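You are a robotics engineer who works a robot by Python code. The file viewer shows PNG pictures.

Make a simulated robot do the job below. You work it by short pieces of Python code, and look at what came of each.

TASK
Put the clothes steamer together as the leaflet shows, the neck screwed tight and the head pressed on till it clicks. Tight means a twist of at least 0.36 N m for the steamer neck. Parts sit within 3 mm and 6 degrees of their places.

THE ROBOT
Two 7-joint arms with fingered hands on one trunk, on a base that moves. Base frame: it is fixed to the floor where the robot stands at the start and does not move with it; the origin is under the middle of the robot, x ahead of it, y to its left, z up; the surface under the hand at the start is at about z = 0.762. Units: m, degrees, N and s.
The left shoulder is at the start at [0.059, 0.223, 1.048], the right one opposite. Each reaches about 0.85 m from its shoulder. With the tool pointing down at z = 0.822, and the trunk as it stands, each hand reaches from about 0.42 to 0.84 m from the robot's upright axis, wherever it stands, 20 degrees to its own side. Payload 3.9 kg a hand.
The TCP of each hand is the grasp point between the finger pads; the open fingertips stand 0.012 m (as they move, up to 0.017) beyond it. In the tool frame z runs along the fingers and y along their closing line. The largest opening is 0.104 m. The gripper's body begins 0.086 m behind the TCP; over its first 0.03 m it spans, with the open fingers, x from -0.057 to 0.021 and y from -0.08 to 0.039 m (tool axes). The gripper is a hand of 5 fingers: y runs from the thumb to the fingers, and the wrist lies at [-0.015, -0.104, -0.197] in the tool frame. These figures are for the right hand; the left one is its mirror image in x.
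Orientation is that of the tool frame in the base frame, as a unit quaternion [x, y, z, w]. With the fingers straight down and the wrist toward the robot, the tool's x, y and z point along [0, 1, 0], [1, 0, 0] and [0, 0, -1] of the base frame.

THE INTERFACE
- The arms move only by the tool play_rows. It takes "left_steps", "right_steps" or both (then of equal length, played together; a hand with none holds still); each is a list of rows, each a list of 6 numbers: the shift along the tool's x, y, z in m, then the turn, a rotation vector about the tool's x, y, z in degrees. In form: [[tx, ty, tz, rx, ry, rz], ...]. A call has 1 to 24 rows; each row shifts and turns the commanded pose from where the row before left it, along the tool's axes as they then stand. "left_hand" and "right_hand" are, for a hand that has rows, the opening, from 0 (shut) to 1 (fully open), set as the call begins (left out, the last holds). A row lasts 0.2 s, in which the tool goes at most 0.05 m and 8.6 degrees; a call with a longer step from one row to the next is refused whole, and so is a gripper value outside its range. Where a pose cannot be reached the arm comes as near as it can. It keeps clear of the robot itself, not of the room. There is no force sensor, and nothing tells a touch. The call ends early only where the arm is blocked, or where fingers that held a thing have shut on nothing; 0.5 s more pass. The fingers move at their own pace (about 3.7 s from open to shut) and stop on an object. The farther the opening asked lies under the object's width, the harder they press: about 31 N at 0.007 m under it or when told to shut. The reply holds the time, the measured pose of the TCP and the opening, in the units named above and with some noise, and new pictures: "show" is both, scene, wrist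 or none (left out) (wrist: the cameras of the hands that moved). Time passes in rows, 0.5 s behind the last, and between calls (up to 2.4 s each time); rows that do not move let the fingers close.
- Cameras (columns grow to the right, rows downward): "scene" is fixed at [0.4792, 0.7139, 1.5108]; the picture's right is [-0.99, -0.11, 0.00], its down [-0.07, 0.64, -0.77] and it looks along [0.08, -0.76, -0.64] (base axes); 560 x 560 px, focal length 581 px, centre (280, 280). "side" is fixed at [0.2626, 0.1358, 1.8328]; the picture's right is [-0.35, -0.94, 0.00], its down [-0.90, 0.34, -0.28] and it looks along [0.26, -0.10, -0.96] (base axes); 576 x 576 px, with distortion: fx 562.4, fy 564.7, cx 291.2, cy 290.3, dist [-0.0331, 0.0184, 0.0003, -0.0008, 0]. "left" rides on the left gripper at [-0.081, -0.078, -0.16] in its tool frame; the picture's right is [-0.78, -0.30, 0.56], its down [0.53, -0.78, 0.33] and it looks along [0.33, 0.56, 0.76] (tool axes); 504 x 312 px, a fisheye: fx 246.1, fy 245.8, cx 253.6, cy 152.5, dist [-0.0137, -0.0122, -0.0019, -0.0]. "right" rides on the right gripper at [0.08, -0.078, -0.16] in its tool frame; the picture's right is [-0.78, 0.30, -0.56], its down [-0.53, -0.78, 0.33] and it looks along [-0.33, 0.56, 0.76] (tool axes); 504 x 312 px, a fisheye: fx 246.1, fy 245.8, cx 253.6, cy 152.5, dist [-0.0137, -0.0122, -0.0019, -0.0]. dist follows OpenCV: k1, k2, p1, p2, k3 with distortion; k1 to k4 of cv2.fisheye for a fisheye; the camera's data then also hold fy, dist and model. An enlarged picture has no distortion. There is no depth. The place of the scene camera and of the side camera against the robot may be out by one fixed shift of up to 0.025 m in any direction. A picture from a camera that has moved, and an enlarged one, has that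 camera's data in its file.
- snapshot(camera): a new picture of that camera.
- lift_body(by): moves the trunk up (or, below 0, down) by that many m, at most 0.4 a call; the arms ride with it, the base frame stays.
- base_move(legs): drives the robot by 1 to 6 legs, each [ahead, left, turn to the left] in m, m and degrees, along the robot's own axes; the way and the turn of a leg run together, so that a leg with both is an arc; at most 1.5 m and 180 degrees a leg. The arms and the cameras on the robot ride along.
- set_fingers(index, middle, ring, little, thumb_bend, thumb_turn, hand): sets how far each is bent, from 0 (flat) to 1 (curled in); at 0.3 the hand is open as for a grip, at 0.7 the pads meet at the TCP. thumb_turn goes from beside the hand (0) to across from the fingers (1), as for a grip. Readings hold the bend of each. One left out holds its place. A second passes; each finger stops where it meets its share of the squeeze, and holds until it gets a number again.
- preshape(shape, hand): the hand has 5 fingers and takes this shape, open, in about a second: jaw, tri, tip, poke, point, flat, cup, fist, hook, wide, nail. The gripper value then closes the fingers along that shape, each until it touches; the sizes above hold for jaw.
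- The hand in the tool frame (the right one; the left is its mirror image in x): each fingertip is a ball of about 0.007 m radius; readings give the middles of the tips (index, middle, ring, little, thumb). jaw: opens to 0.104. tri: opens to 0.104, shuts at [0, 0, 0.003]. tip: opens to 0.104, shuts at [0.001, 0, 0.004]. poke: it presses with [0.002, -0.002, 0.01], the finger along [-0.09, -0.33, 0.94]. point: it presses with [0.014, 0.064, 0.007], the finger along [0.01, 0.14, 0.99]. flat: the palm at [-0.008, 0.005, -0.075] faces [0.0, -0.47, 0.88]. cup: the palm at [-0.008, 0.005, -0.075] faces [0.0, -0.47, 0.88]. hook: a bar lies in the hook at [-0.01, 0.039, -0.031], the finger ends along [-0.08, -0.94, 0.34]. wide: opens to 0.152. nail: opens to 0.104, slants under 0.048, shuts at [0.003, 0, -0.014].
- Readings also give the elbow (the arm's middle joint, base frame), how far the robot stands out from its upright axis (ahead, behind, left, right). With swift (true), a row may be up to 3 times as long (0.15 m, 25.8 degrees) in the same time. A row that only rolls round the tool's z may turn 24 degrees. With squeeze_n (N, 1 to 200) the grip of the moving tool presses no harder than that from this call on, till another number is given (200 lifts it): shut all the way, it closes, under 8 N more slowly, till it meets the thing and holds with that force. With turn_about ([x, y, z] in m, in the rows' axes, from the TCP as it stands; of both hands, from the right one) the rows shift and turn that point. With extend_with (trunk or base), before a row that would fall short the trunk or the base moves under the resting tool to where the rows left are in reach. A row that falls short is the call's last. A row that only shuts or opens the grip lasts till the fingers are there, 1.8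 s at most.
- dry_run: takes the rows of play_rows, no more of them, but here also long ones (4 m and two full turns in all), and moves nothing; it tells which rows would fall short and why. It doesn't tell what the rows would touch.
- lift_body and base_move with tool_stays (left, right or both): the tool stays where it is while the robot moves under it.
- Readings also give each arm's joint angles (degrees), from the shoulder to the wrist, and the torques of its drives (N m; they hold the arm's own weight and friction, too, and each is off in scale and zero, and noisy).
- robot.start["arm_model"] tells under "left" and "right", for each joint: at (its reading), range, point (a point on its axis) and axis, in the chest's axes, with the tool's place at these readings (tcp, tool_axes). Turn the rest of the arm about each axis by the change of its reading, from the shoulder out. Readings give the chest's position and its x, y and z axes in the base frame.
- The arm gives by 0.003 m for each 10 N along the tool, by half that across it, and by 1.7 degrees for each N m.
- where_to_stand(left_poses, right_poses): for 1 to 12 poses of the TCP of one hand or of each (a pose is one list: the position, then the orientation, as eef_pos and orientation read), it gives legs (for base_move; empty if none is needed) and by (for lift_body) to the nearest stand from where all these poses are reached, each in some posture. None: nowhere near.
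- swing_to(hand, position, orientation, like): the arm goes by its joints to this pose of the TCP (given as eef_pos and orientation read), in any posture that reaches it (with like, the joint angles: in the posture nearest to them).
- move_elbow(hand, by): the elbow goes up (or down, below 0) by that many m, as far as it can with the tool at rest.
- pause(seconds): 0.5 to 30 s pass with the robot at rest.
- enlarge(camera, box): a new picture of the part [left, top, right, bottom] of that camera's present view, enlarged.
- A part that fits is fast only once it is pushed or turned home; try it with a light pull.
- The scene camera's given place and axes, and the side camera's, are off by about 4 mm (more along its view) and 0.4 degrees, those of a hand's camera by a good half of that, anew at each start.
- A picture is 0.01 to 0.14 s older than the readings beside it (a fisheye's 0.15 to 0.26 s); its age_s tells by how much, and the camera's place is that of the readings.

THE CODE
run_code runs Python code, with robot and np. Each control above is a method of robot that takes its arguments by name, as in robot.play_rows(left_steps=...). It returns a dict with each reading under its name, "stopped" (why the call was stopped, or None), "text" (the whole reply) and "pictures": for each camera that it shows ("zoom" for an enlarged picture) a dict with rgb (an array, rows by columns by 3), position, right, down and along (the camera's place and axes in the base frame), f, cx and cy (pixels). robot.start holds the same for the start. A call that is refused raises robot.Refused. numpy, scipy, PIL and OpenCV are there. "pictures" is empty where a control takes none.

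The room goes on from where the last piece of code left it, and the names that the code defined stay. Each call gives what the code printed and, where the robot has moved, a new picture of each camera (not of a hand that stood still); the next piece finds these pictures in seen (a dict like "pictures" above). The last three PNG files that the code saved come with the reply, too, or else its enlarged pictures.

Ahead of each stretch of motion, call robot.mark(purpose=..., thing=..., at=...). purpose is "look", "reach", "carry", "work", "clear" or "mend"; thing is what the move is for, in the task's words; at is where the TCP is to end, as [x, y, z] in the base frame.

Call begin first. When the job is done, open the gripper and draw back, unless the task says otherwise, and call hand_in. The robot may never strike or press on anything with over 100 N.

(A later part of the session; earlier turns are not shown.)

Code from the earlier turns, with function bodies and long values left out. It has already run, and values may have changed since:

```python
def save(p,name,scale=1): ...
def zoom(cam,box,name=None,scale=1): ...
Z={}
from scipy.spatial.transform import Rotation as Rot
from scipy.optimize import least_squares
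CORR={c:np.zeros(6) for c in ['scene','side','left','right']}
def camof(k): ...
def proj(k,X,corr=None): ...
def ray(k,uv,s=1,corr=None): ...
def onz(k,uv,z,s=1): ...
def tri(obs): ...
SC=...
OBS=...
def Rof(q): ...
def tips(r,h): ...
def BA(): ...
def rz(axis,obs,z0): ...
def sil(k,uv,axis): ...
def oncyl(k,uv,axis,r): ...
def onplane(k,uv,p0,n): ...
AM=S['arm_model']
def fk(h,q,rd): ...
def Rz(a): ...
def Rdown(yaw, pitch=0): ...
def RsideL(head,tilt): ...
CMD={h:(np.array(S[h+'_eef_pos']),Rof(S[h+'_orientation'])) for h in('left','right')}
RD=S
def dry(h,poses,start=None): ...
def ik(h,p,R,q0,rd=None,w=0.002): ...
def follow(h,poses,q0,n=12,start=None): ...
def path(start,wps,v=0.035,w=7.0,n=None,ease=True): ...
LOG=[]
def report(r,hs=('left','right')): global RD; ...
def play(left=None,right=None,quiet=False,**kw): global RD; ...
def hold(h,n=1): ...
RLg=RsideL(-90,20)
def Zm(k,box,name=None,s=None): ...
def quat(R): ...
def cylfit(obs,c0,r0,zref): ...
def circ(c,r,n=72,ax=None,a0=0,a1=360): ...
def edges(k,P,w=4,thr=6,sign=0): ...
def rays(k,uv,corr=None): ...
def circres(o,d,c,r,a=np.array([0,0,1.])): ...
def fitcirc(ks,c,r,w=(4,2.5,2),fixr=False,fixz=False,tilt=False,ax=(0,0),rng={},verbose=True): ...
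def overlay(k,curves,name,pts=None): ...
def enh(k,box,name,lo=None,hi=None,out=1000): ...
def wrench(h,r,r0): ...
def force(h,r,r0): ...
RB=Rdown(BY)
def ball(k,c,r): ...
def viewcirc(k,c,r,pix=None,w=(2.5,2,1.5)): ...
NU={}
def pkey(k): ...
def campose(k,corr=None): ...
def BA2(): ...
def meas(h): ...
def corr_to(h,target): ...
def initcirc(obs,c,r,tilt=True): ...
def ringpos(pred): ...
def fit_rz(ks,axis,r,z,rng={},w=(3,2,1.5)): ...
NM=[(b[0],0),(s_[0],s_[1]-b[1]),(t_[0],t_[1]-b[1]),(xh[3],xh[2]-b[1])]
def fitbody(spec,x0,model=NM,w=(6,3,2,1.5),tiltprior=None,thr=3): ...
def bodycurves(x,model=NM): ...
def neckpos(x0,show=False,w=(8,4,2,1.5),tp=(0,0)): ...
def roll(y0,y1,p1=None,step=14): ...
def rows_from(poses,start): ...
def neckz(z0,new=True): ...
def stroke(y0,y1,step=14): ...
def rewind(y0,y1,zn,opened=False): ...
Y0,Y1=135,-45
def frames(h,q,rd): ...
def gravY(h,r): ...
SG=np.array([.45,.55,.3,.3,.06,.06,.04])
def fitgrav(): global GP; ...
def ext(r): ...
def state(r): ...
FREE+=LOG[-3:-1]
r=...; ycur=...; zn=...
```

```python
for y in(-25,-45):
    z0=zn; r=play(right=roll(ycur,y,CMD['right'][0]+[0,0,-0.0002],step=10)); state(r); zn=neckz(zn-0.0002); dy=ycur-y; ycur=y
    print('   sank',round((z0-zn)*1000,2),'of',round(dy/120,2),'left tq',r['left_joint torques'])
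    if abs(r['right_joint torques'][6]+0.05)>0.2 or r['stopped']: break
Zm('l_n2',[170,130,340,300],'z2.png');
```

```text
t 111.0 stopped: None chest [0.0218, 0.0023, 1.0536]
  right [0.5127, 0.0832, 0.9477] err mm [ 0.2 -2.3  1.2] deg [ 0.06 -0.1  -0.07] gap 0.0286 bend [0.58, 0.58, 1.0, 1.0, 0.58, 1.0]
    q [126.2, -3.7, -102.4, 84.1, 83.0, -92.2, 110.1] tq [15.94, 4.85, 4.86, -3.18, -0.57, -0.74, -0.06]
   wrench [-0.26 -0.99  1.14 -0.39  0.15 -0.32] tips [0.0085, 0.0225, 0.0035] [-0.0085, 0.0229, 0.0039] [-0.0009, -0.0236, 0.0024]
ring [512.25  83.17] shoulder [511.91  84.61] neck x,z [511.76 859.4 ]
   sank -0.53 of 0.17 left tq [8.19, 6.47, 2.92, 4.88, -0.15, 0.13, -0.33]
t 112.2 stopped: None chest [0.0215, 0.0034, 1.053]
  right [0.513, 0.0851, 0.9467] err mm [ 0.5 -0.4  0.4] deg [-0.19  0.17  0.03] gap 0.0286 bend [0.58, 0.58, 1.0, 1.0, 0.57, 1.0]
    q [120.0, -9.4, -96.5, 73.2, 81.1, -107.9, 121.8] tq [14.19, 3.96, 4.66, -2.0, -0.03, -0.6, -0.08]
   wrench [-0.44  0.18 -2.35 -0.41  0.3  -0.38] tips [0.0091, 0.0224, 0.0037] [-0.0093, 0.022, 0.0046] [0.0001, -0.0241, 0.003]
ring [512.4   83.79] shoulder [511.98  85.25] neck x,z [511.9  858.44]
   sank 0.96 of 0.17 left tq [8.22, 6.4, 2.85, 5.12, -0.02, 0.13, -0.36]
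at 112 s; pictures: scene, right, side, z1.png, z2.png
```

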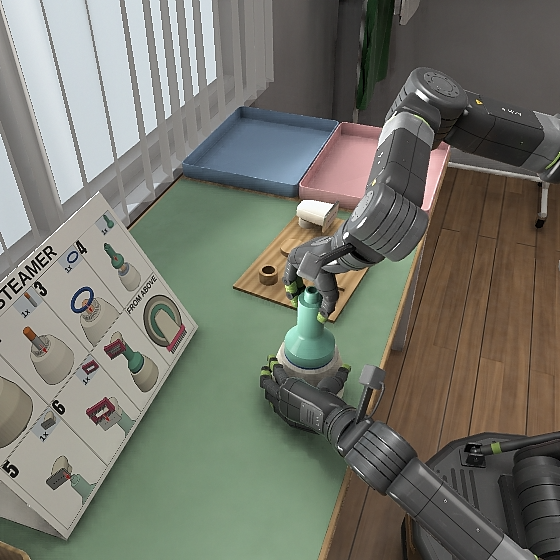

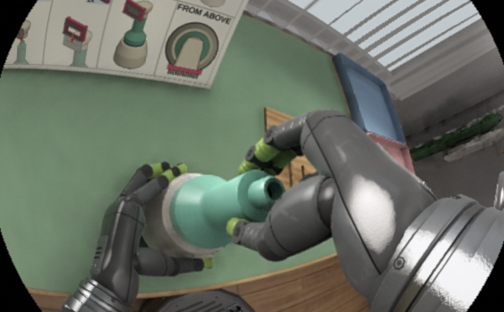

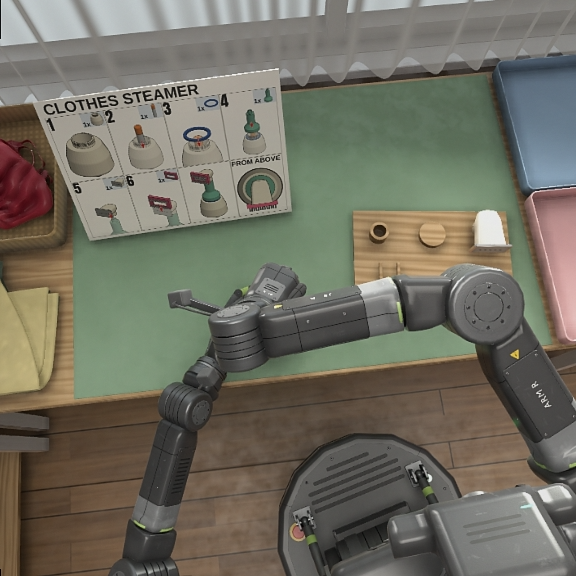

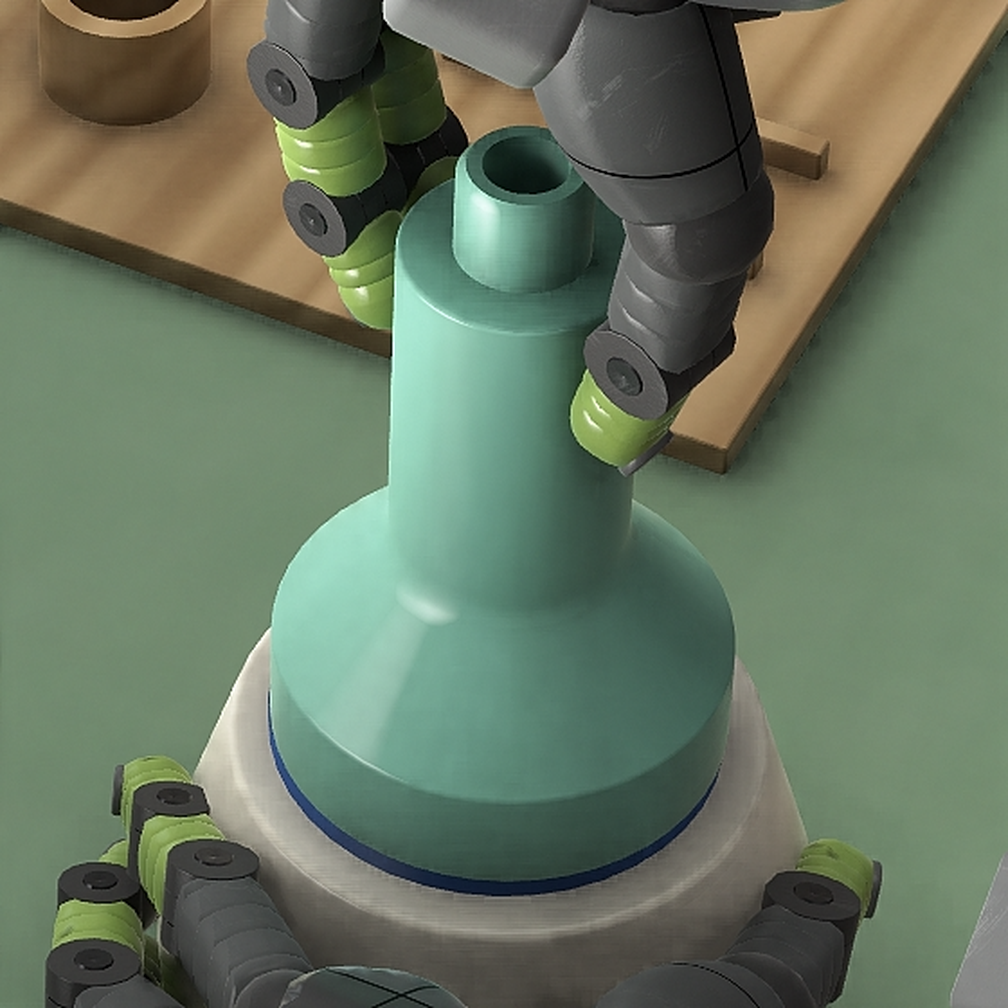

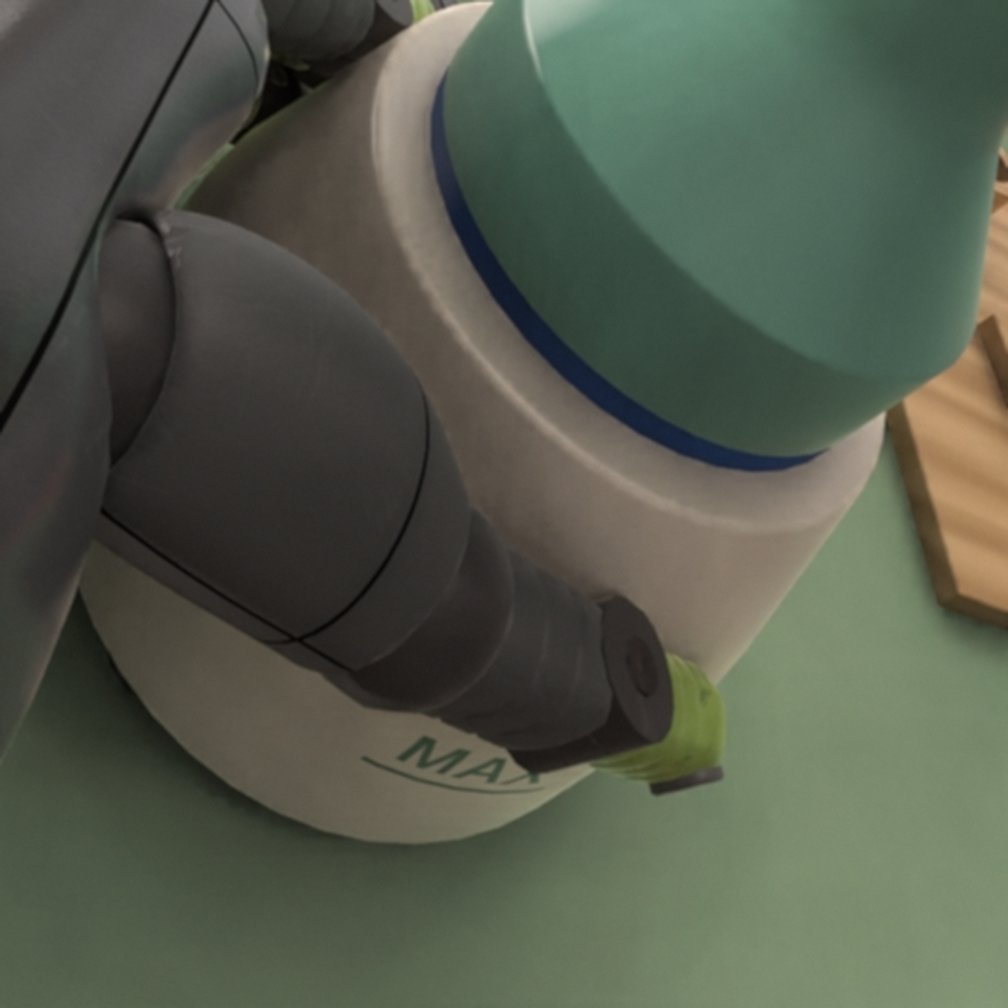

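```python
def neckz(z0,new=True):
    if new: Zm('sc_n',[255,272,365,382],'z1.png')
    k='sc_n'
    xs,_=fitcirc([k],[0.5120,0.0852,0.852],0.0461,w=(4,2,1.5),fixz=True,fixr=True,rng={k:(20,165)},verbose=False)
    x=np.array([xs[0],z0]); y=xs[1]-0.00018
    for ww in(5,3,1.5):
        od=rays(k,edges(k,circ([x[0],y,x[1]+NM[1][1]],NM[1][0],60,None,-20,200),ww,thr=3))
        x=least_squares(lambda v:circres(*od,np.array([v[0],y,v[1]+NM[1][1]]),NM[1][0])*1000,x,loss='cauchy',f_scale=.3,x_scale=.001).x
    print('   shoulder',(xs[:2]*1000).round(2),'neck x,z',(x*1000).round(2)); return x[1]
zn=neckz(zn,False)
p=np.array([0.5125,0.0858,zn+0.088])
robot.mark(purpose='work',thing='steamer neck',at=p.tolist())
play(right=hold('right',1),right_hand=0.5,quiet=True)
pr=roll(-45,120,p,step=20); pl=path(CMD['left'],[(CMD['left'][0]+[0.0005,0.002,0],RLg)],n=len(pr))
r=play(left=pl,right=pr); FREE+=LOG[-2:]
r=play(right=hold('right',1),right_hand=0,squeeze_n=30); state(r); zn=neckz(zn)
ycur=120
for y in(85,65,45,25,5):
    z0=zn; r=play(right=roll(ycur,y,CMD['right'][0]+[0,0,-0.0003],step=10)); state(r); zn=neckz(zn-0.0002); dy=ycur-y; ycur=y
    print('   sank',round((z0-zn)*1000,2),'of',round(dy/120,2),'left tq',r['left_joint torques'])
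    if abs(r['right_joint torques'][6]+0.05)>0.17 or r['stopped']: break
Zm('l_n2',[170,130,340,300],'z2.png');
```

```text
shoulder [511.98  85.25] neck x,z [511.9 858.3]
t 116.6 stopped: None chest [0.0212, 0.002, 1.0541]
  left [0.5139, 0.088, 0.821] err mm [0.9 2.5 2. ] deg [-0.08 -0.23 -0.04] gap 0.0982 bend [0.31, 0.3, 0.29, 0.3, 0.36, 0.97]
    q [29.4, 43.4, -29.6, 110.5, 76.6, -31.6, 48.6] tq [8.95, 6.94, 3.41, 4.29, -0.04, 0.15, -0.41]
  right [0.5128, 0.0849, 0.947] err mm [ 0.3 -0.9  0.7] deg [0.33 0.09 0.13] gap 0.052 bend [0.5, 0.5, 0.95, 0.96, 0.5, 1.0]
    q [102.3, 3.6, -73.5, 57.7, 116.8, -88.6, -62.3] tq [18.11, 1.52, 6.39, 1.19, 0.63, 0.7, 0.06]
t 118.3 stopped: None chest [0.0211, 0.0017, 1.0541]
  right [0.5126, 0.0849, 0.9467] err mm [ 0.1 -0.9  0.4] deg [0.22 0.06 0.02] gap 0.0259 bend [0.58, 0.59, 0.99, 1.0, 0.57, 1.0]
    q [102.3, 3.6, -73.5, 57.8, 116.7, -88.6, -62.1] tq [19.11, 0.39, 6.22, 0.33, 0.63, 1.11, -0.01]
   wrench [ 4.64  4.42  0.74 -0.57  0.69  0.38] tips [0.0088, 0.0216, 0.0043] [-0.0099, 0.0224, 0.0045] [0.0, -0.0241, 0.0031]
   shoulder [512.02  85.31] neck x,z [511.95 858.3 ]
t 119.8 stopped: None chest [0.0207, 0.0016, 1.0542]
  right [0.5116, 0.0853, 0.947] err mm [-0.9 -0.5  1. ] deg [-0.11  0.12  0.07] gap 0.0259 bend [0.59, 0.59, 1.0, 1.0, 0.58, 1.0]
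    q [104.4, 14.0, -79.0, 79.6, 104.5, -67.7, -19.8] tq [18.38, 3.0, 6.99, -1.18, -0.37, 1.25, -0.07]
   wrench [ 1.86 -1.68 -0.43  0.34 -0.22 -0.23] tips [0.0088, 0.0216, 0.0043] [-0.0094, 0.0215, 0.0039] [-0.0008, -0.0247, 0.003]
   shoulder [512.02  85.3 ] neck x,z [511.94 858.04]
   sank 0.26 of 0.29 left tq [9.46, 6.49, 3.37, 4.53, -0.04, 0.1, -0.49]
t 120.9 stopped: None chest [0.02, 0.0016, 1.0544]
  right [0.512, 0.0854, 0.9468] err mm [-0.5 -0.4  1.1] deg [0.02 0.11 0.18] gap 0.0257 bend [0.59, 0.59, 1.0, 1.0, 0.58, 1.0]
    q [108.6, 16.7, -84.7, 88.6, 93.2, -61.2, 8.9] tq [18.01, 3.55, 6.65, -2.05, -0.8, 0.93, -0.09]
   wrench [ 1.8  -2.73 -0.49  0.3  -0.32 -0.22] tips [0.0082, 0.0218, 0.0044] [-0.0094, 0.0215, 0.0039] [-0.0008, -0.0247, 0.003]
   shoulder [512.04  85.28] neck x,z [511.99 857.88]
   sank 0.16 of 0.17 left tq [9.11, 6.52, 3.18, 4.27, -0.25, 0.06, -0.38]
t 122.2 stopped: None chest [0.0207, 0.0022, 1.054]
  right [0.5111, 0.0847, 0.9462] err mm [-1.4 -1.1  0.8] deg [ 0.11 -0.04  0.59] gap 0.0254 bend [0.6, 0.59, 1.0, 1.0, 0.58, 1.0]
    q [113.7, 16.0, -90.0, 94.5, 81.7, -62.1, 38.3] tq [17.08, 4.29, 6.67, -3.73, -1.07, 0.17, 0.09]
   wrench [ 4.4  -2.13  1.2  -0.27  0.32 -0.3 ] tips [0.0094, 0.0214, 0.0034] [-0.0094, 0.0215, 0.0039] [-0.0031, -0.0248, 0.0023]
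   shoulder [512.15  85.07] neck x,z [512.06 857.82]
   sank 0.06 of 0.17 left tq [8.91, 7.36, 2.94, 4.45, -0.06, -0.02, -0.4]
t 123.4 stopped: None chest [0.0214, 0.003, 1.0535]
  right [0.5108, 0.0846, 0.946] err mm [-1.7 -1.2  0.9] deg [ 0.29 -0.18  1.4 ] gap 0.0232 bend [0.61, 0.59, 1.0, 1.0, 0.58, 1.0]
    q [118.0, 12.6, -93.6, 96.6, 74.8, -69.2, 63.5] tq [17.02, 5.25, 6.33, -4.41, -1.24, -0.47, 0.42]
   wrench [ 3.5  -2.87  2.02 -0.15  0.18 -0.76] tips [0.011, 0.0193, 0.0039] [-0.0107, 0.0217, 0.0034] [-0.0078, -0.0243, 0.0019]
   shoulder [511.35  84.47] neck x,z [511.28 857.76]
   sank 0.06 of 0.17 left tq [8.11, 7.04, 3.04, 4.75, -0.3, 0.11, -0.28]
at 123 s; pictures: scene, right, side, z1.png, z2.png
```

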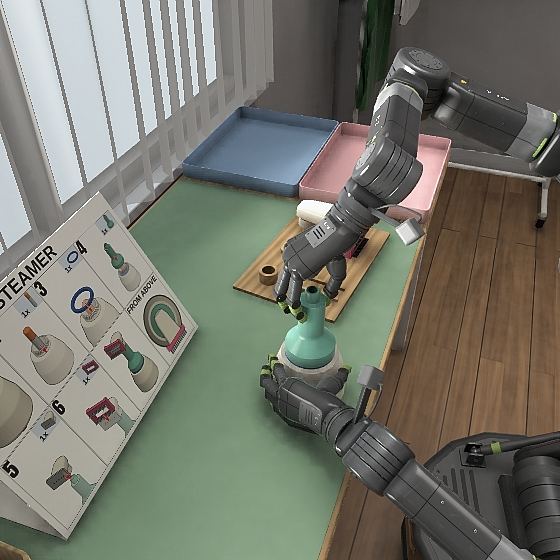

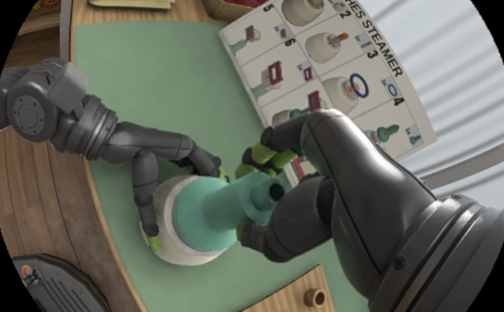

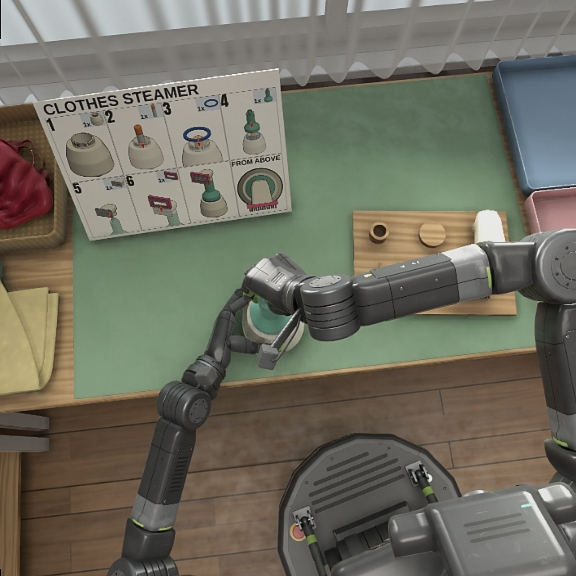

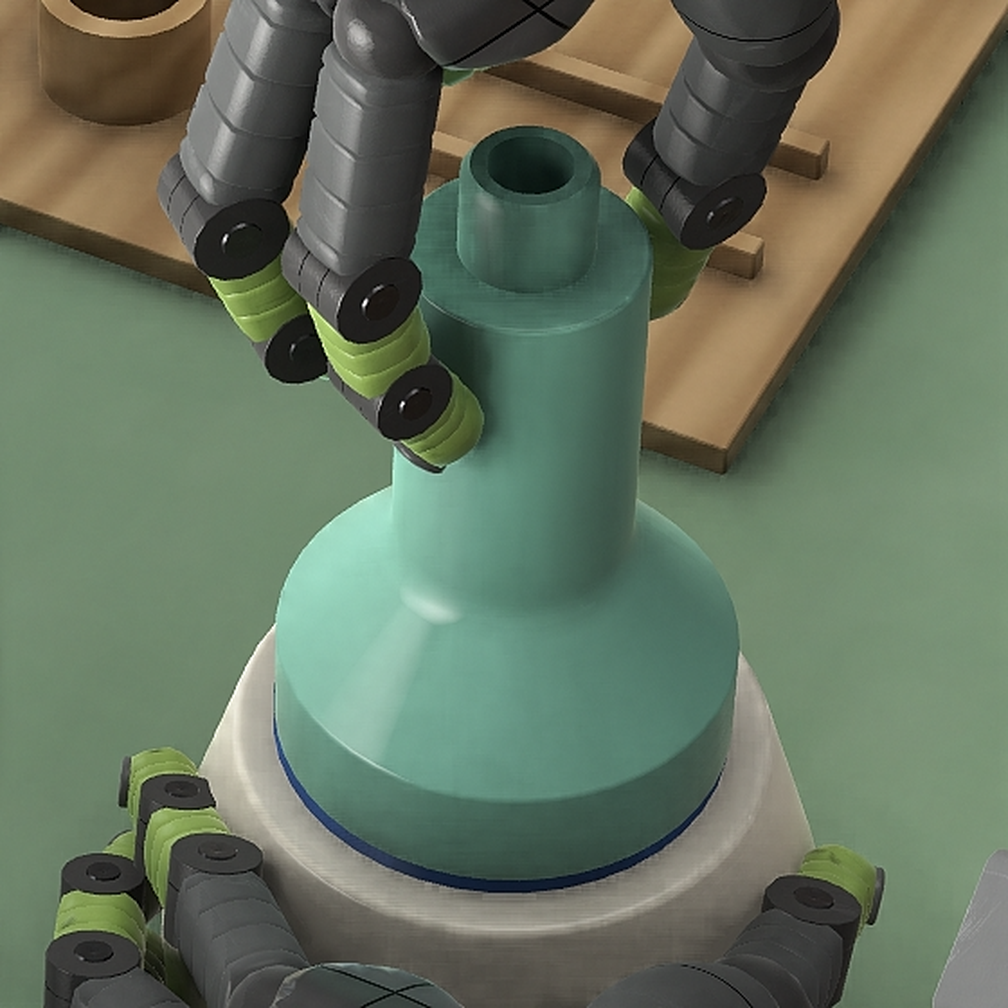

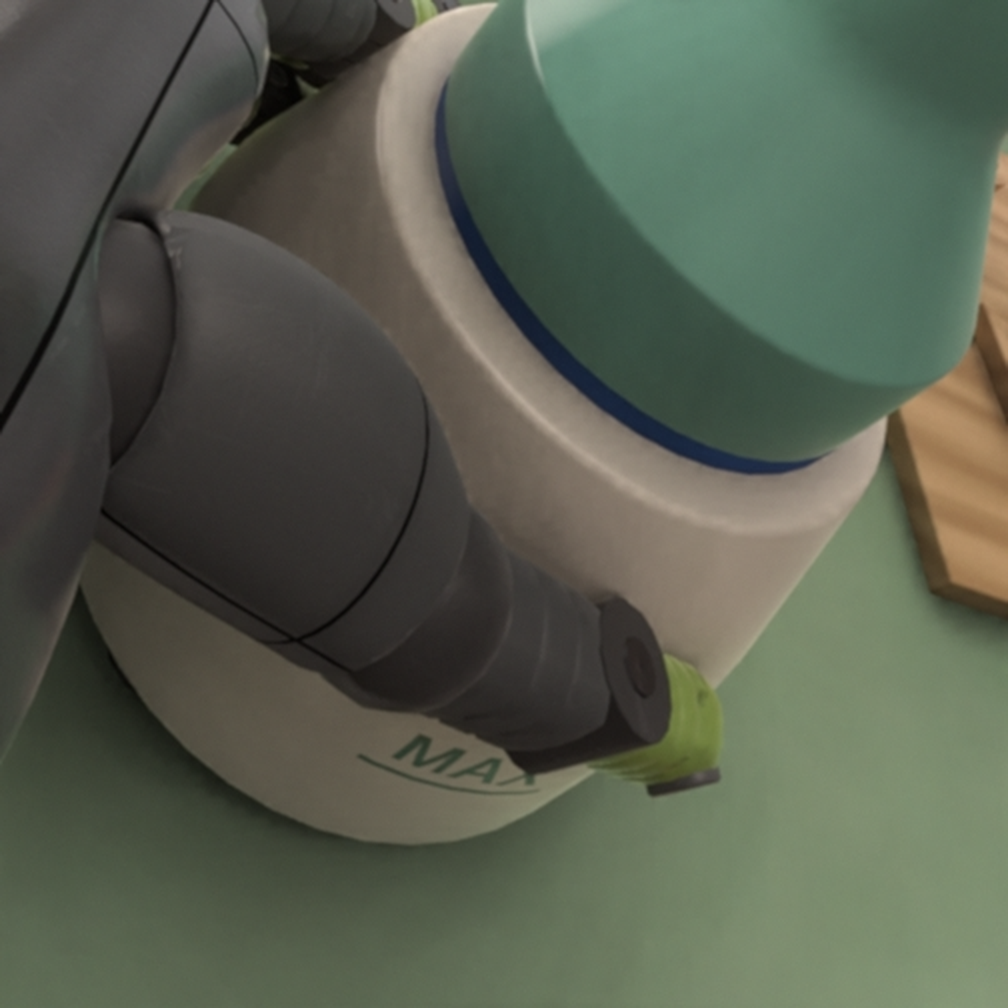

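```python
def ext2(r,r0=None,sm=0.2):
    p,R,P,A=fk('right',r['right_joint angles'],r); J=np.concatenate([np.cross(A,p-P),A],1)
    d=np.array(r['right_joint torques'])/GP[28:]-gravY('right',r)@GP[:28]
    if r0: d=d-(np.array(r0['right_joint torques'])/GP[28:]-gravY('right',r0)@GP[:28])
    M=np.vstack([J/SG[:,None],[0,0,0,1/sm,0,0],[0,0,0,0,1/sm,0]]); x=np.linalg.lstsq(M,np.concatenate([d/SG,[0,0]]),rcond=None)[0]
    return x.round(2),np.sqrt(np.linalg.inv(M.T@M)[5,5]).round(2)
fitgrav()
for r in LOG[-5:]: print(ext2(r),ext2(r,LOG[-3]))
Zm('r_n4',[190,120,320,270],'z1.png');
```

```text
resid [0.35 0.32 0.22 0.25 0.04 0.06 0.04] [0.98 1.01 1.01 1.03 0.98 1.   1.  ]
(array([ 1.36,  2.09,  0.02, -0.05,  0.08, -0.05]), np.float64(0.11)) (array([-1.62,  4.56, -0.26,  0.01,  0.09, -0.01]), np.float64(0.11))
(array([ 2.89, -0.52,  0.  ,  0.06, -0.02, -0.11]), np.float64(0.1)) (array([0.24, 1.55, 0.02, 0.09, 0.03, 0.02]), np.float64(0.1))
(array([ 2.9 , -1.57, -0.1 ,  0.03, -0.08, -0.13]), np.float64(0.1)) (array([0., 0., 0., 0., 0., 0.]), np.float64(0.1))
(array([ 3.37, -3.24,  0.92, -0.02,  0.09, -0.33]), np.float64(0.09)) (array([-0.02, -2.14,  1.06, -0.12,  0.17, -0.29]), np.float64(0.09))
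(array([ 2.95, -3.51,  1.89, -0.01,  0.05, -0.73]), np.float64(0.09)) (array([-0.8 , -2.47,  1.93, -0.15,  0.09, -0.81]), np.float64(0.09))
at 123 s; pictures: z1.png
```

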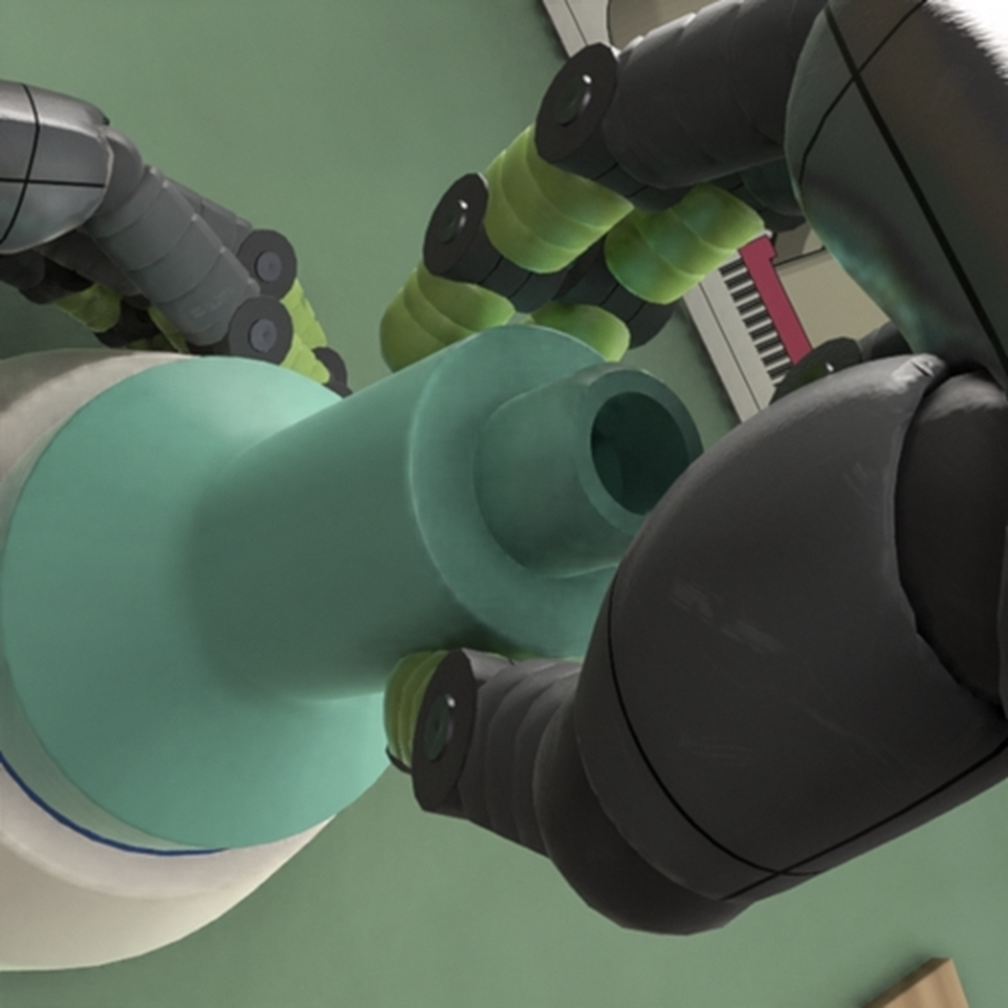

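```python
U=RB[:,0].copy(); V=RB[:,1].copy()
obs={'sc_head':[(240,500),(300,513),(350,501),(377,472)],'sd_head2':[(335,455),(345,500),(340,425)],'r_b2':[(735,912),(770,895),(800,905)]}
RS=[rays(k,np.array(L)/SC[k]) for k,L in obs.items()]
s=least_squares(lambda x:np.concatenate([circres(o,d,np.array([x[0],x[1],0.771]),x[2]) for o,d in RS])*1000,[0.535,-0.382,0.018],x_scale=.001); print(s.x,s.fun.round(2))
HS=np.array([s.x[0],s.x[1],0.771])
def huv(P): return np.array([(P-HS)@U,(P-HS)@V,P[2]-HS[2]]).round(4)
print('hole c',huv(tri(OBS['hc'])[0]))
for n,o in {'hFL':{'sd_head2':(384,641),'r_head':(274,503),'sc_head':(489,376)},'hBL':{'sd_head2':(383,620),'r_head':(296,479),'sc_head':(473,371)},'hFR':{'sd_head2':(751,643),'r_head':(597,867),'sc_head':(617,216)},'hBR':{'sd_head2':(748,622),'r_head':(617,841),'sc_head':(601,212)},'hFLb':{'sd_head2':(297,702),'sc_head':(458,554)},'hBLb':{'sd_head2':(295,679),'sc_head':(440,549),'r_b2':(607,890)},'h1':{'sd_head2':(420,678.5),'sc_head':(507,435),'r_head':(284,563)},'h5':{'sd_head2':(629,679.5),'sc_head':(582,341),'r_head':(465,766)},'kinkR':{'sd_head2':(634,360),'sc_head':(331,209)},'backR':{'sd_head2':(588,282),'sc_head':(245,215)}}.items():
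    X,e=tri(o); print(n,huv(X),[float(a) for a in e])
# cross-section tangents of the body at u=0.01 and 0.035
for u0 in (0.0,0.03):
  for k,a,b in(('sd_head2',(363,400),(361,615)),('sd_head2',(636,370),(686,615)),('sc_head',(335,209),(560,259)),('sc_head',(245,413),(447,481)),('r_head',(550,193),(287,455)),('r_b2',(790,923),(610,948)),('l_tank2',(643,375),(690,468)),('l_tank2',(730,375),(800,465))):
    o,d1=ray(k,a,SC[k]); _,d2=ray(k,b,SC[k]); n=np.cross(d1,d2); n2=np.array([n@V,n[2]]); c=(o-HS-u0*U)@n/np.linalg.norm(n2); n2/=np.linalg.norm(n2); c-=n2[1]*0.038
    if c<0: c,n2=-c,-n2
    print(u0,k,'normal angle',np.degrees(np.arctan2(n2[1],n2[0])).round(0),'support',(c*1000).round(1))
save(Z['r_h3'],'z1.png',2); save(Z['r_br3'],'z2.png',2)
```

```text
[ 0.5466 -0.3884  0.0201] [-1.19 -0.08  0.1  -0.04  0.33  0.49  0.5  -0.27 -0.11 -0.14]
hole c [0.0593 0.0014 0.0378]
hFL [0.0604 0.0355 0.061 ] [0.1, 0.1, 0.2]
hBL [0.0565 0.0353 0.0611] [0.1, 0.1, 0.1]
hFR [ 0.0605 -0.0326  0.0612] [0.2, 0.4, 0.5]
hBR [ 0.0565 -0.0327  0.0611] [0.2, 0.4, 0.2]
hFLb [0.0567 0.0381 0.0174] [0.1, 0.1]
hBLb [0.0523 0.0379 0.0173] [0.5, 0.3, 0.2]
h1 [0.0594 0.0213 0.0378] [0.1, 0.0, 0.0]
h5 [ 0.0595 -0.0184  0.038 ] [0.1, 0.0, 0.1]
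kinkR [-0.0001 -0.0199  0.0528] [0.3, 0.3]
backR [-0.0176 -0.014   0.0496] [0.3, 0.3]
0.0 sd_head2 normal angle -17.0 support 25.7
0.0 sd_head2 normal angle 156.0 support 24.2
0.0 sc_head normal angle 123.0 support 23.5
0.0 sc_head normal angle -53.0 support 23.3
0.0 r_head normal angle -16.0 support 25.5
0.0 r_b2 normal angle -21.0 support 25.2
0.0 l_tank2 normal angle -70.0 support 18.8
0.0 l_tank2 normal angle 103.0 support 18.6
0.03 sd_head2 normal angle -17.0 support 28.5
0.03 sd_head2 normal angle 156.0 support 26.6
0.03 sc_head normal angle 123.0 support 24.7
0.03 sc_head normal angle -53.0 support 24.7
0.03 r_head normal angle -16.0 support 28.2
0.03 r_b2 normal angle -21.0 support 28.2
0.03 l_tank2 normal angle -70.0 support 20.7
0.03 l_tank2 normal angle 103.0 support 20.2
at 123 s; pictures: z1.png, z2.png
```

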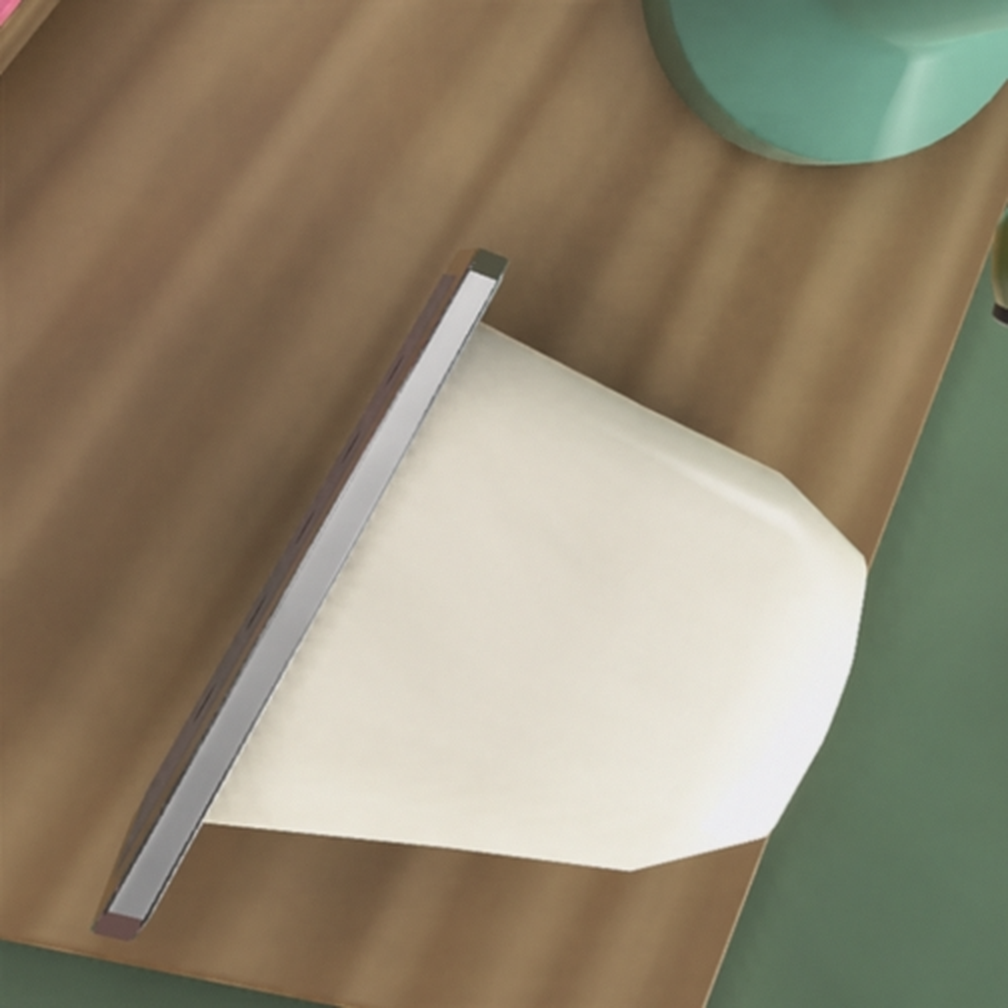

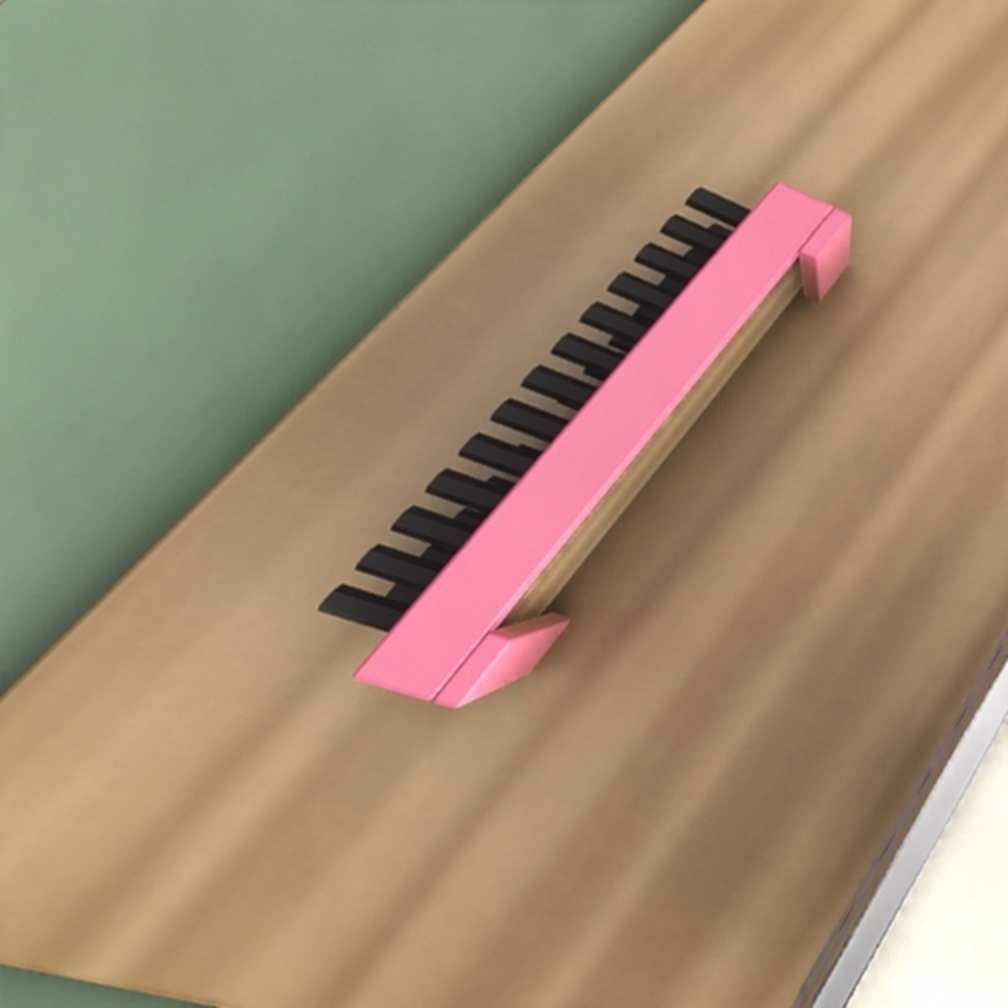

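```python
Zm('sc_h4',[285,185,345,245],'z1.png'); Zm('l_h4',[385,165,430,215],'z2.png'); Zm('sd_h4',[460,200,520,260],'z3.png');
```

```text
at 123 s; pictures: z1.png, z2.png, z3.png
```

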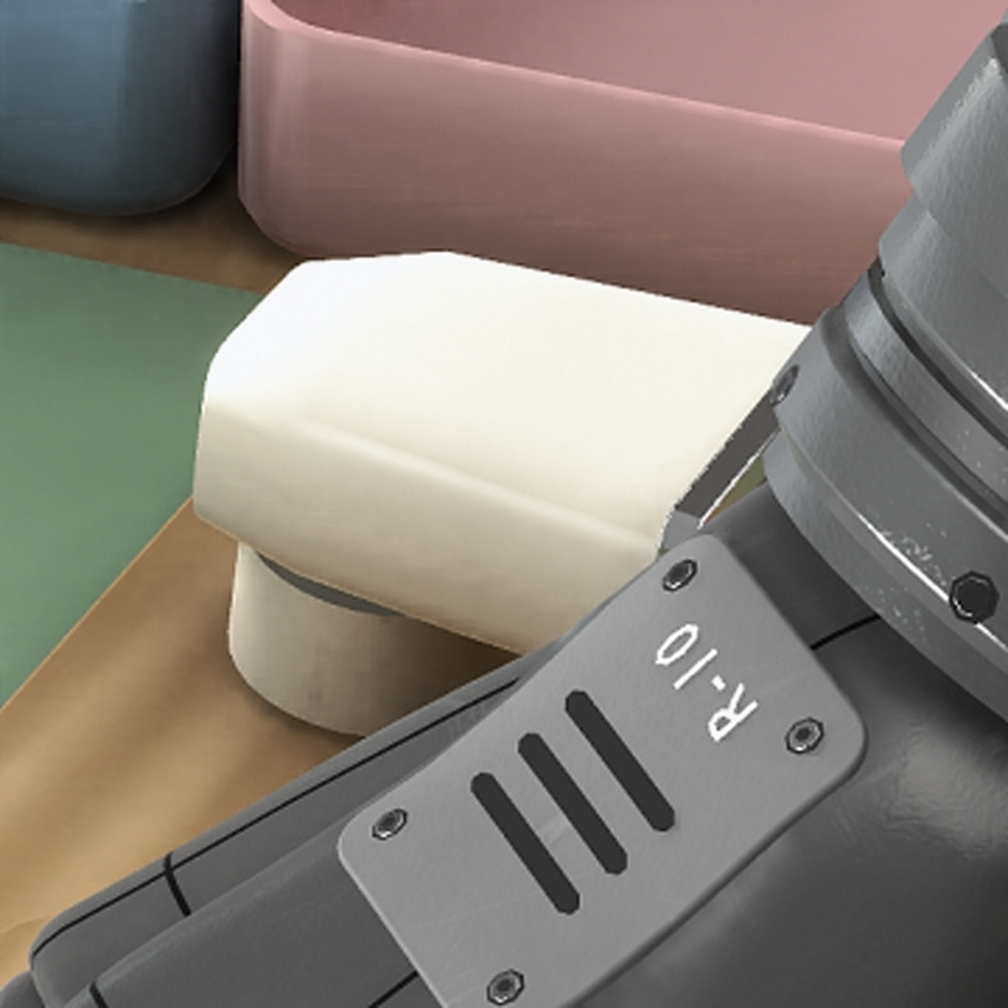

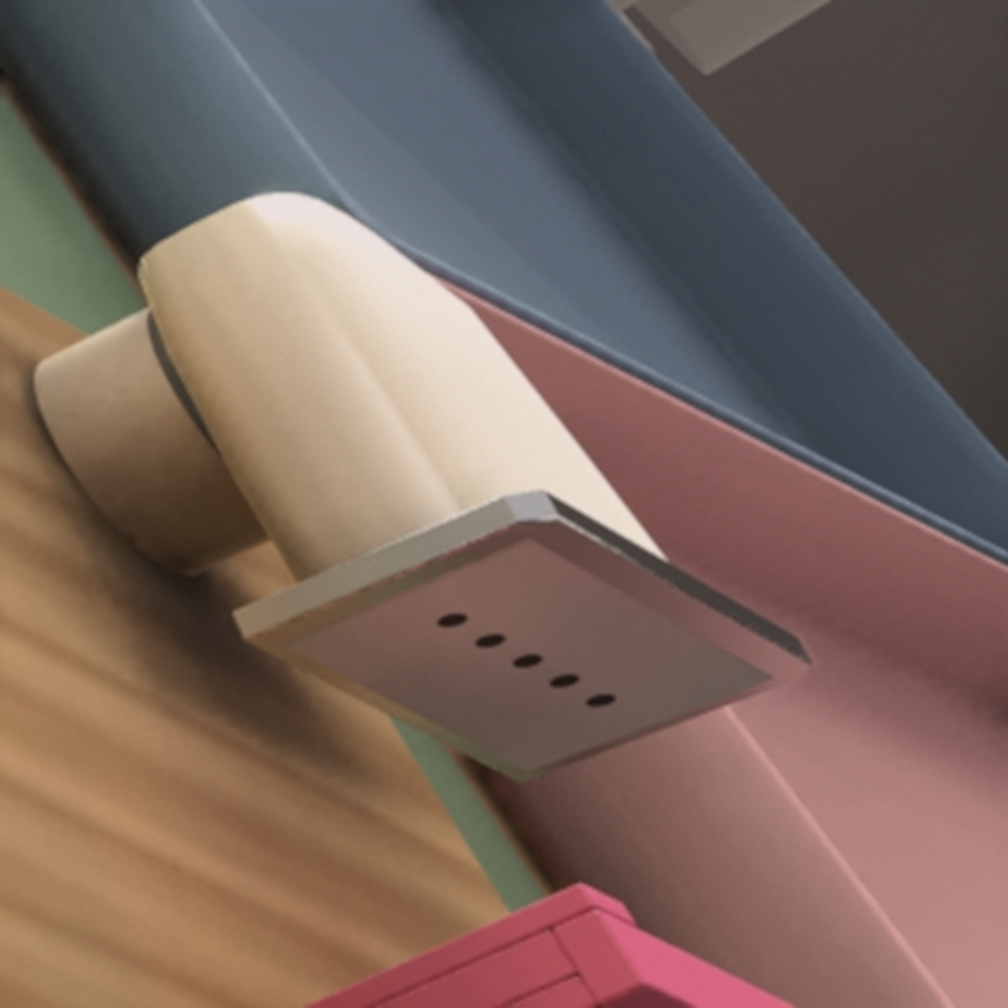

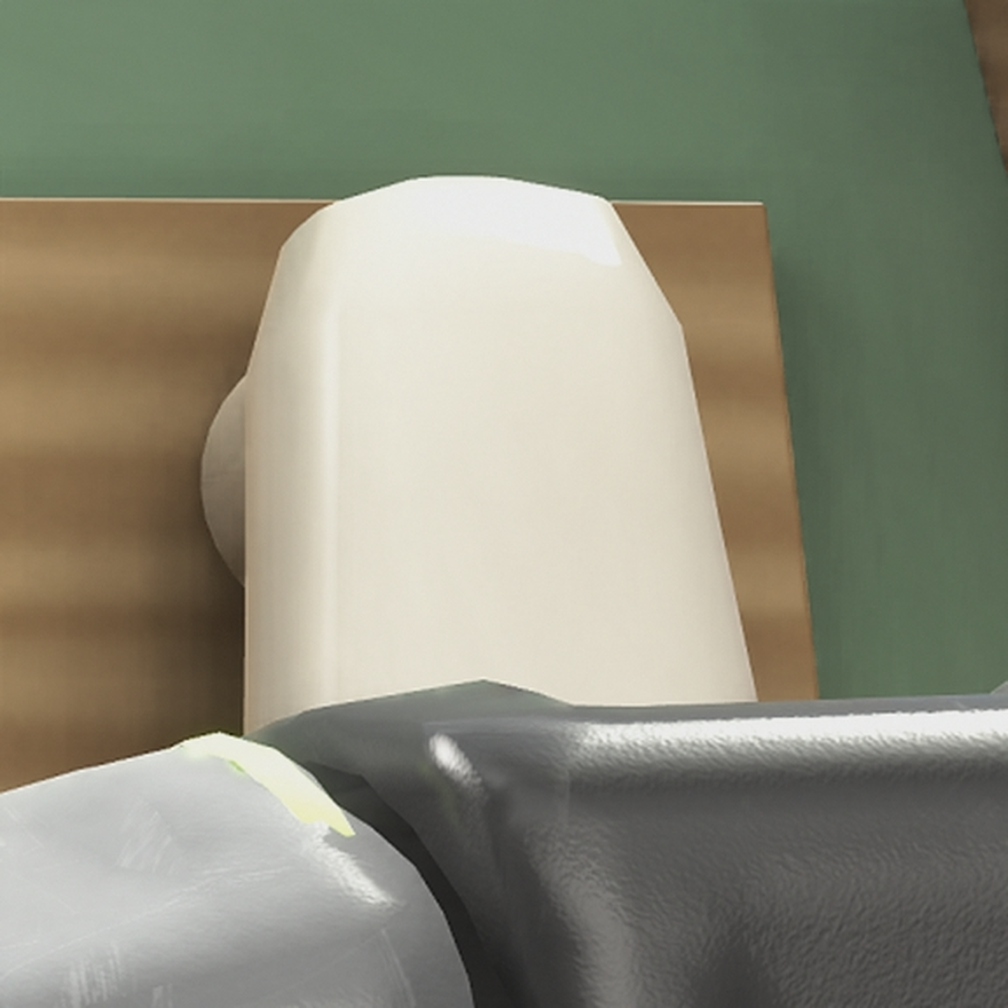

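```python
HP={n:tri(o)[0] for n,o in {'hFL':{'sd_head2':(384,641),'r_head':(274,503),'sc_head':(489,376)},'hBL':{'sd_head2':(383,620),'r_head':(296,479),'sc_head':(473,371)},'hFR':{'sd_head2':(751,643),'r_head':(597,867),'sc_head':(617,216)},'hBR':{'sd_head2':(748,622),'r_head':(617,841),'sc_head':(601,212)},'hFLb':{'sd_head2':(297,702),'sc_head':(458,554)},'hBLb':{'sd_head2':(295,679),'sc_head':(440,549),'r_b2':(607,890)},'h1':{'sd_head2':(420,678.5),'sc_head':(507,435),'r_head':(284,563)},'h5':{'sd_head2':(629,679.5),'sc_head':(582,341),'r_head':(465,766)}}.items()}
def relocate(k,pts):
    key=pkey(k)
    def res(x):
        c={**CORR,key:x}; return np.concatenate([(proj(k,X,c)*SC[k]-uv)/2 for X,uv in pts]+[x[:3]/0.001,x[3:]/np.radians(0.2)])
    s=least_squares(res,np.zeros(6),x_scale=.001); NU[key]=s.x; print('reloc',s.x[:3]*1000,np.degrees(s.x[3:]),(s.fun[:-6]*2).round(1))
relocate('l_h4',[(HP['h1'],(452,620)),(HP['h5'],(600,700)),(HP['hFL'],(555,519)),(HP['hBL'],(541,490)),(HP['hFLb'],(243,640)),(HP['hBLb'],(233,611)),(tri(OBS['bFL'])[0],(643,986)),(tri(OBS['bBL'])[0],(580,882))])
bot={'sc_head':[(300,513),(350,501),(377,472)],'sd_head2':[(335,455),(345,500),(340,425)],'r_b2':[(735,912),(770,895),(800,905)],'sc_h4':[(230,660),(280,713),(350,736)],'l_h4':[(34,390),(70,470),(130,545),(185,575)]}
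sid={'l_h4':[(42,362),(148,309),(203,572),(270,542)],'sc_h4':[(239,548),(228,635)]}
top={'l_h4':[(152,345),(180,405),(215,452)],'sc_h4':[(270,570),(320,600),(380,613)]}
def RSof(o): return [rays(k,np.array(L)/SC[k]) for k,L in o.items()]
def res(x):
    a=np.array([0,0,1.])+x[3]*U; a/=np.linalg.norm(a); out=[circres(o,d,x[:3],x[4],a) for o,d in RSof(bot)]+[circres(o,d,x[:3]+a*x[5],x[4],a) for o,d in RSof(top)]
    for o,d in RSof(sid):
        n=np.cross(a,d); n/=np.linalg.norm(n,axis=1)[:,None]; out.append(abs(n@(o-x[:3]))-x[4])
    return np.concatenate(out)*1000
s=least_squares(res,[*HS,0.05,0.02,0.022],x_scale=.001); print(s.x,np.degrees(s.x[3]),s.fun.round(2)); print(huv(s.x[:3]))
```

```text
reloc [ 0.2508 -0.3497 -0.4457] [0.0513 0.2337 0.0188] [-1.3  0.6 -0.3  0.9  2.3 -4.5  1.3  1.9  1.8 -1.7 -3.   2.9 -1.2 -0.5  0.4  0.5]
[ 0.5466 -0.3876  0.7724  0.0834  0.0199  0.0203] 4.775771603555916 [-0.1  -0.27  0.12  0.18  0.18  0.36 -0.61 -0.16 -0.14  0.22  0.43  0.27 -0.14 -0.16  0.16 -0.23 -0.22  0.07  0.03  0.08  0.15 -0.08  0.01 -0.11  0.15  0.15
 -0.21 -0.11]
[0.0003 0.0008 0.0014]
at 123 s; pictures: none, as the robot has not moved
```

```python
HS=s.x[:3]+0.0004*V; th=np.radians(5.0); Zv=np.array([0,0,1.])
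u1=U*np.cos(th)-Zv*np.sin(th); w1=U*np.sin(th)+Zv*np.cos(th); RH0=np.stack([u1,-V,w1],1)   # head frame: x front, z up
HL={n:(X-HS)@RH0 for n,X in HP.items()}; print(HL)
RHg=np.stack([u1,V,-w1],1); gH=HS+0.004*u1+0.0412*w1
p0=CMD['right'][0]
ps=path(CMD['right'],[(p0+[0,0,0.03],Rdown(28)),(p0+[0,-0.003,0.058],Rdown(33)),(np.array([0.52,-0.03,1.01]),Rdown(45)),(np.array([0.533,-0.3,0.92]),RB),(gH+0.05*w1,RHg),(gH,RHg)],v=0.032)
print(len(ps),dry('right',ps)['text'])
robot.mark(purpose='clear',thing='steamer neck',at=(p0+[0,0,0.058]).tolist())
r=play(right=hold('right',1),right_hand=0.68); assert r['right_finger_gap']>0.05
zn=neckz(zn)
robot.mark(purpose='reach',thing='steamer head',at=gH.tolist())
r=play(right=ps); FREE+=LOG[-2:]
Zm('r_h5',[130,110,320,300],'z1.png'); Zm('l_h5',[375,150,445,220],'z2.png'); Zm('sd_t6',[215,245,325,355],'z3.png'); Zm('sc_t6',[255,272,365,382])
xh,_=fitcirc(['sd_t6','sc_t6'],[0.5115,0.0847,0.980],0.0069,w=(6,3,2,1.5))
```

```text
{'hFL': array([ 0.0546, -0.0343,  0.0646]), 'hBL': array([ 0.0507, -0.0341,  0.0644]), 'hFR': array([0.0547, 0.0339, 0.0648]), 'hBR': array([0.0508, 0.034 , 0.0644]), 'hFLb': array([ 0.0548, -0.0369,  0.0209]), 'hBLb': array([ 0.0504, -0.0367,  0.0204]), 'h1': array([ 0.0556, -0.02  ,  0.0414]), 'h5': array([0.0558, 0.0196, 0.0416])}
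21 every row is in reach
right fingertips at the last pose, as now bent (base frame): [[0.536, -0.364, 0.809], [0.557, -0.369, 0.811], [0.556, -0.397, 0.881], [0.566, -0.402, 0.888], [0.538, -0.411, 0.813]]
t 125.1 stopped: None chest [0.0214, 0.0008, 1.0525]
  right [0.5138, 0.0846, 0.9446] err mm [ 1.3 -1.2 -0.5] deg [ 0.1  -0.06  0.07] gap 0.0723 bend [0.43, 0.43, 0.96, 0.97, 0.42, 0.99]
    q [118.2, 12.3, -93.7, 96.3, 74.7, -70.0, 64.7] tq [15.81, 1.99, 7.07, -2.27, -0.58, 0.64, -0.11]
   shoulder [511.21  84.43] neck x,z [511.15 857.75]
t 130.6 stopped: None chest [0.02, -0.0006, 1.0543]
  right [0.5385, -0.3864, 0.8145] err mm [-1.2 -1.9  1.4] deg [-0.06  0.35 -0.04] gap 0.0723 bend [0.43, 0.43, 0.95, 0.96, 0.42, 0.99]
    q [87.0, 67.6, -78.4, 78.8, 116.4, -67.2, -66.6] tq [12.86, 3.02, 7.19, 0.29, 0.57, 0.68, -0.01]
['sd_t6', 'sc_t6'] [510.84  83.78 979.6    6.94] [0. 0.] med 0.01 180
at 131 s; pictures: scene, right, side, z1.png, z2.png, z3.png
```

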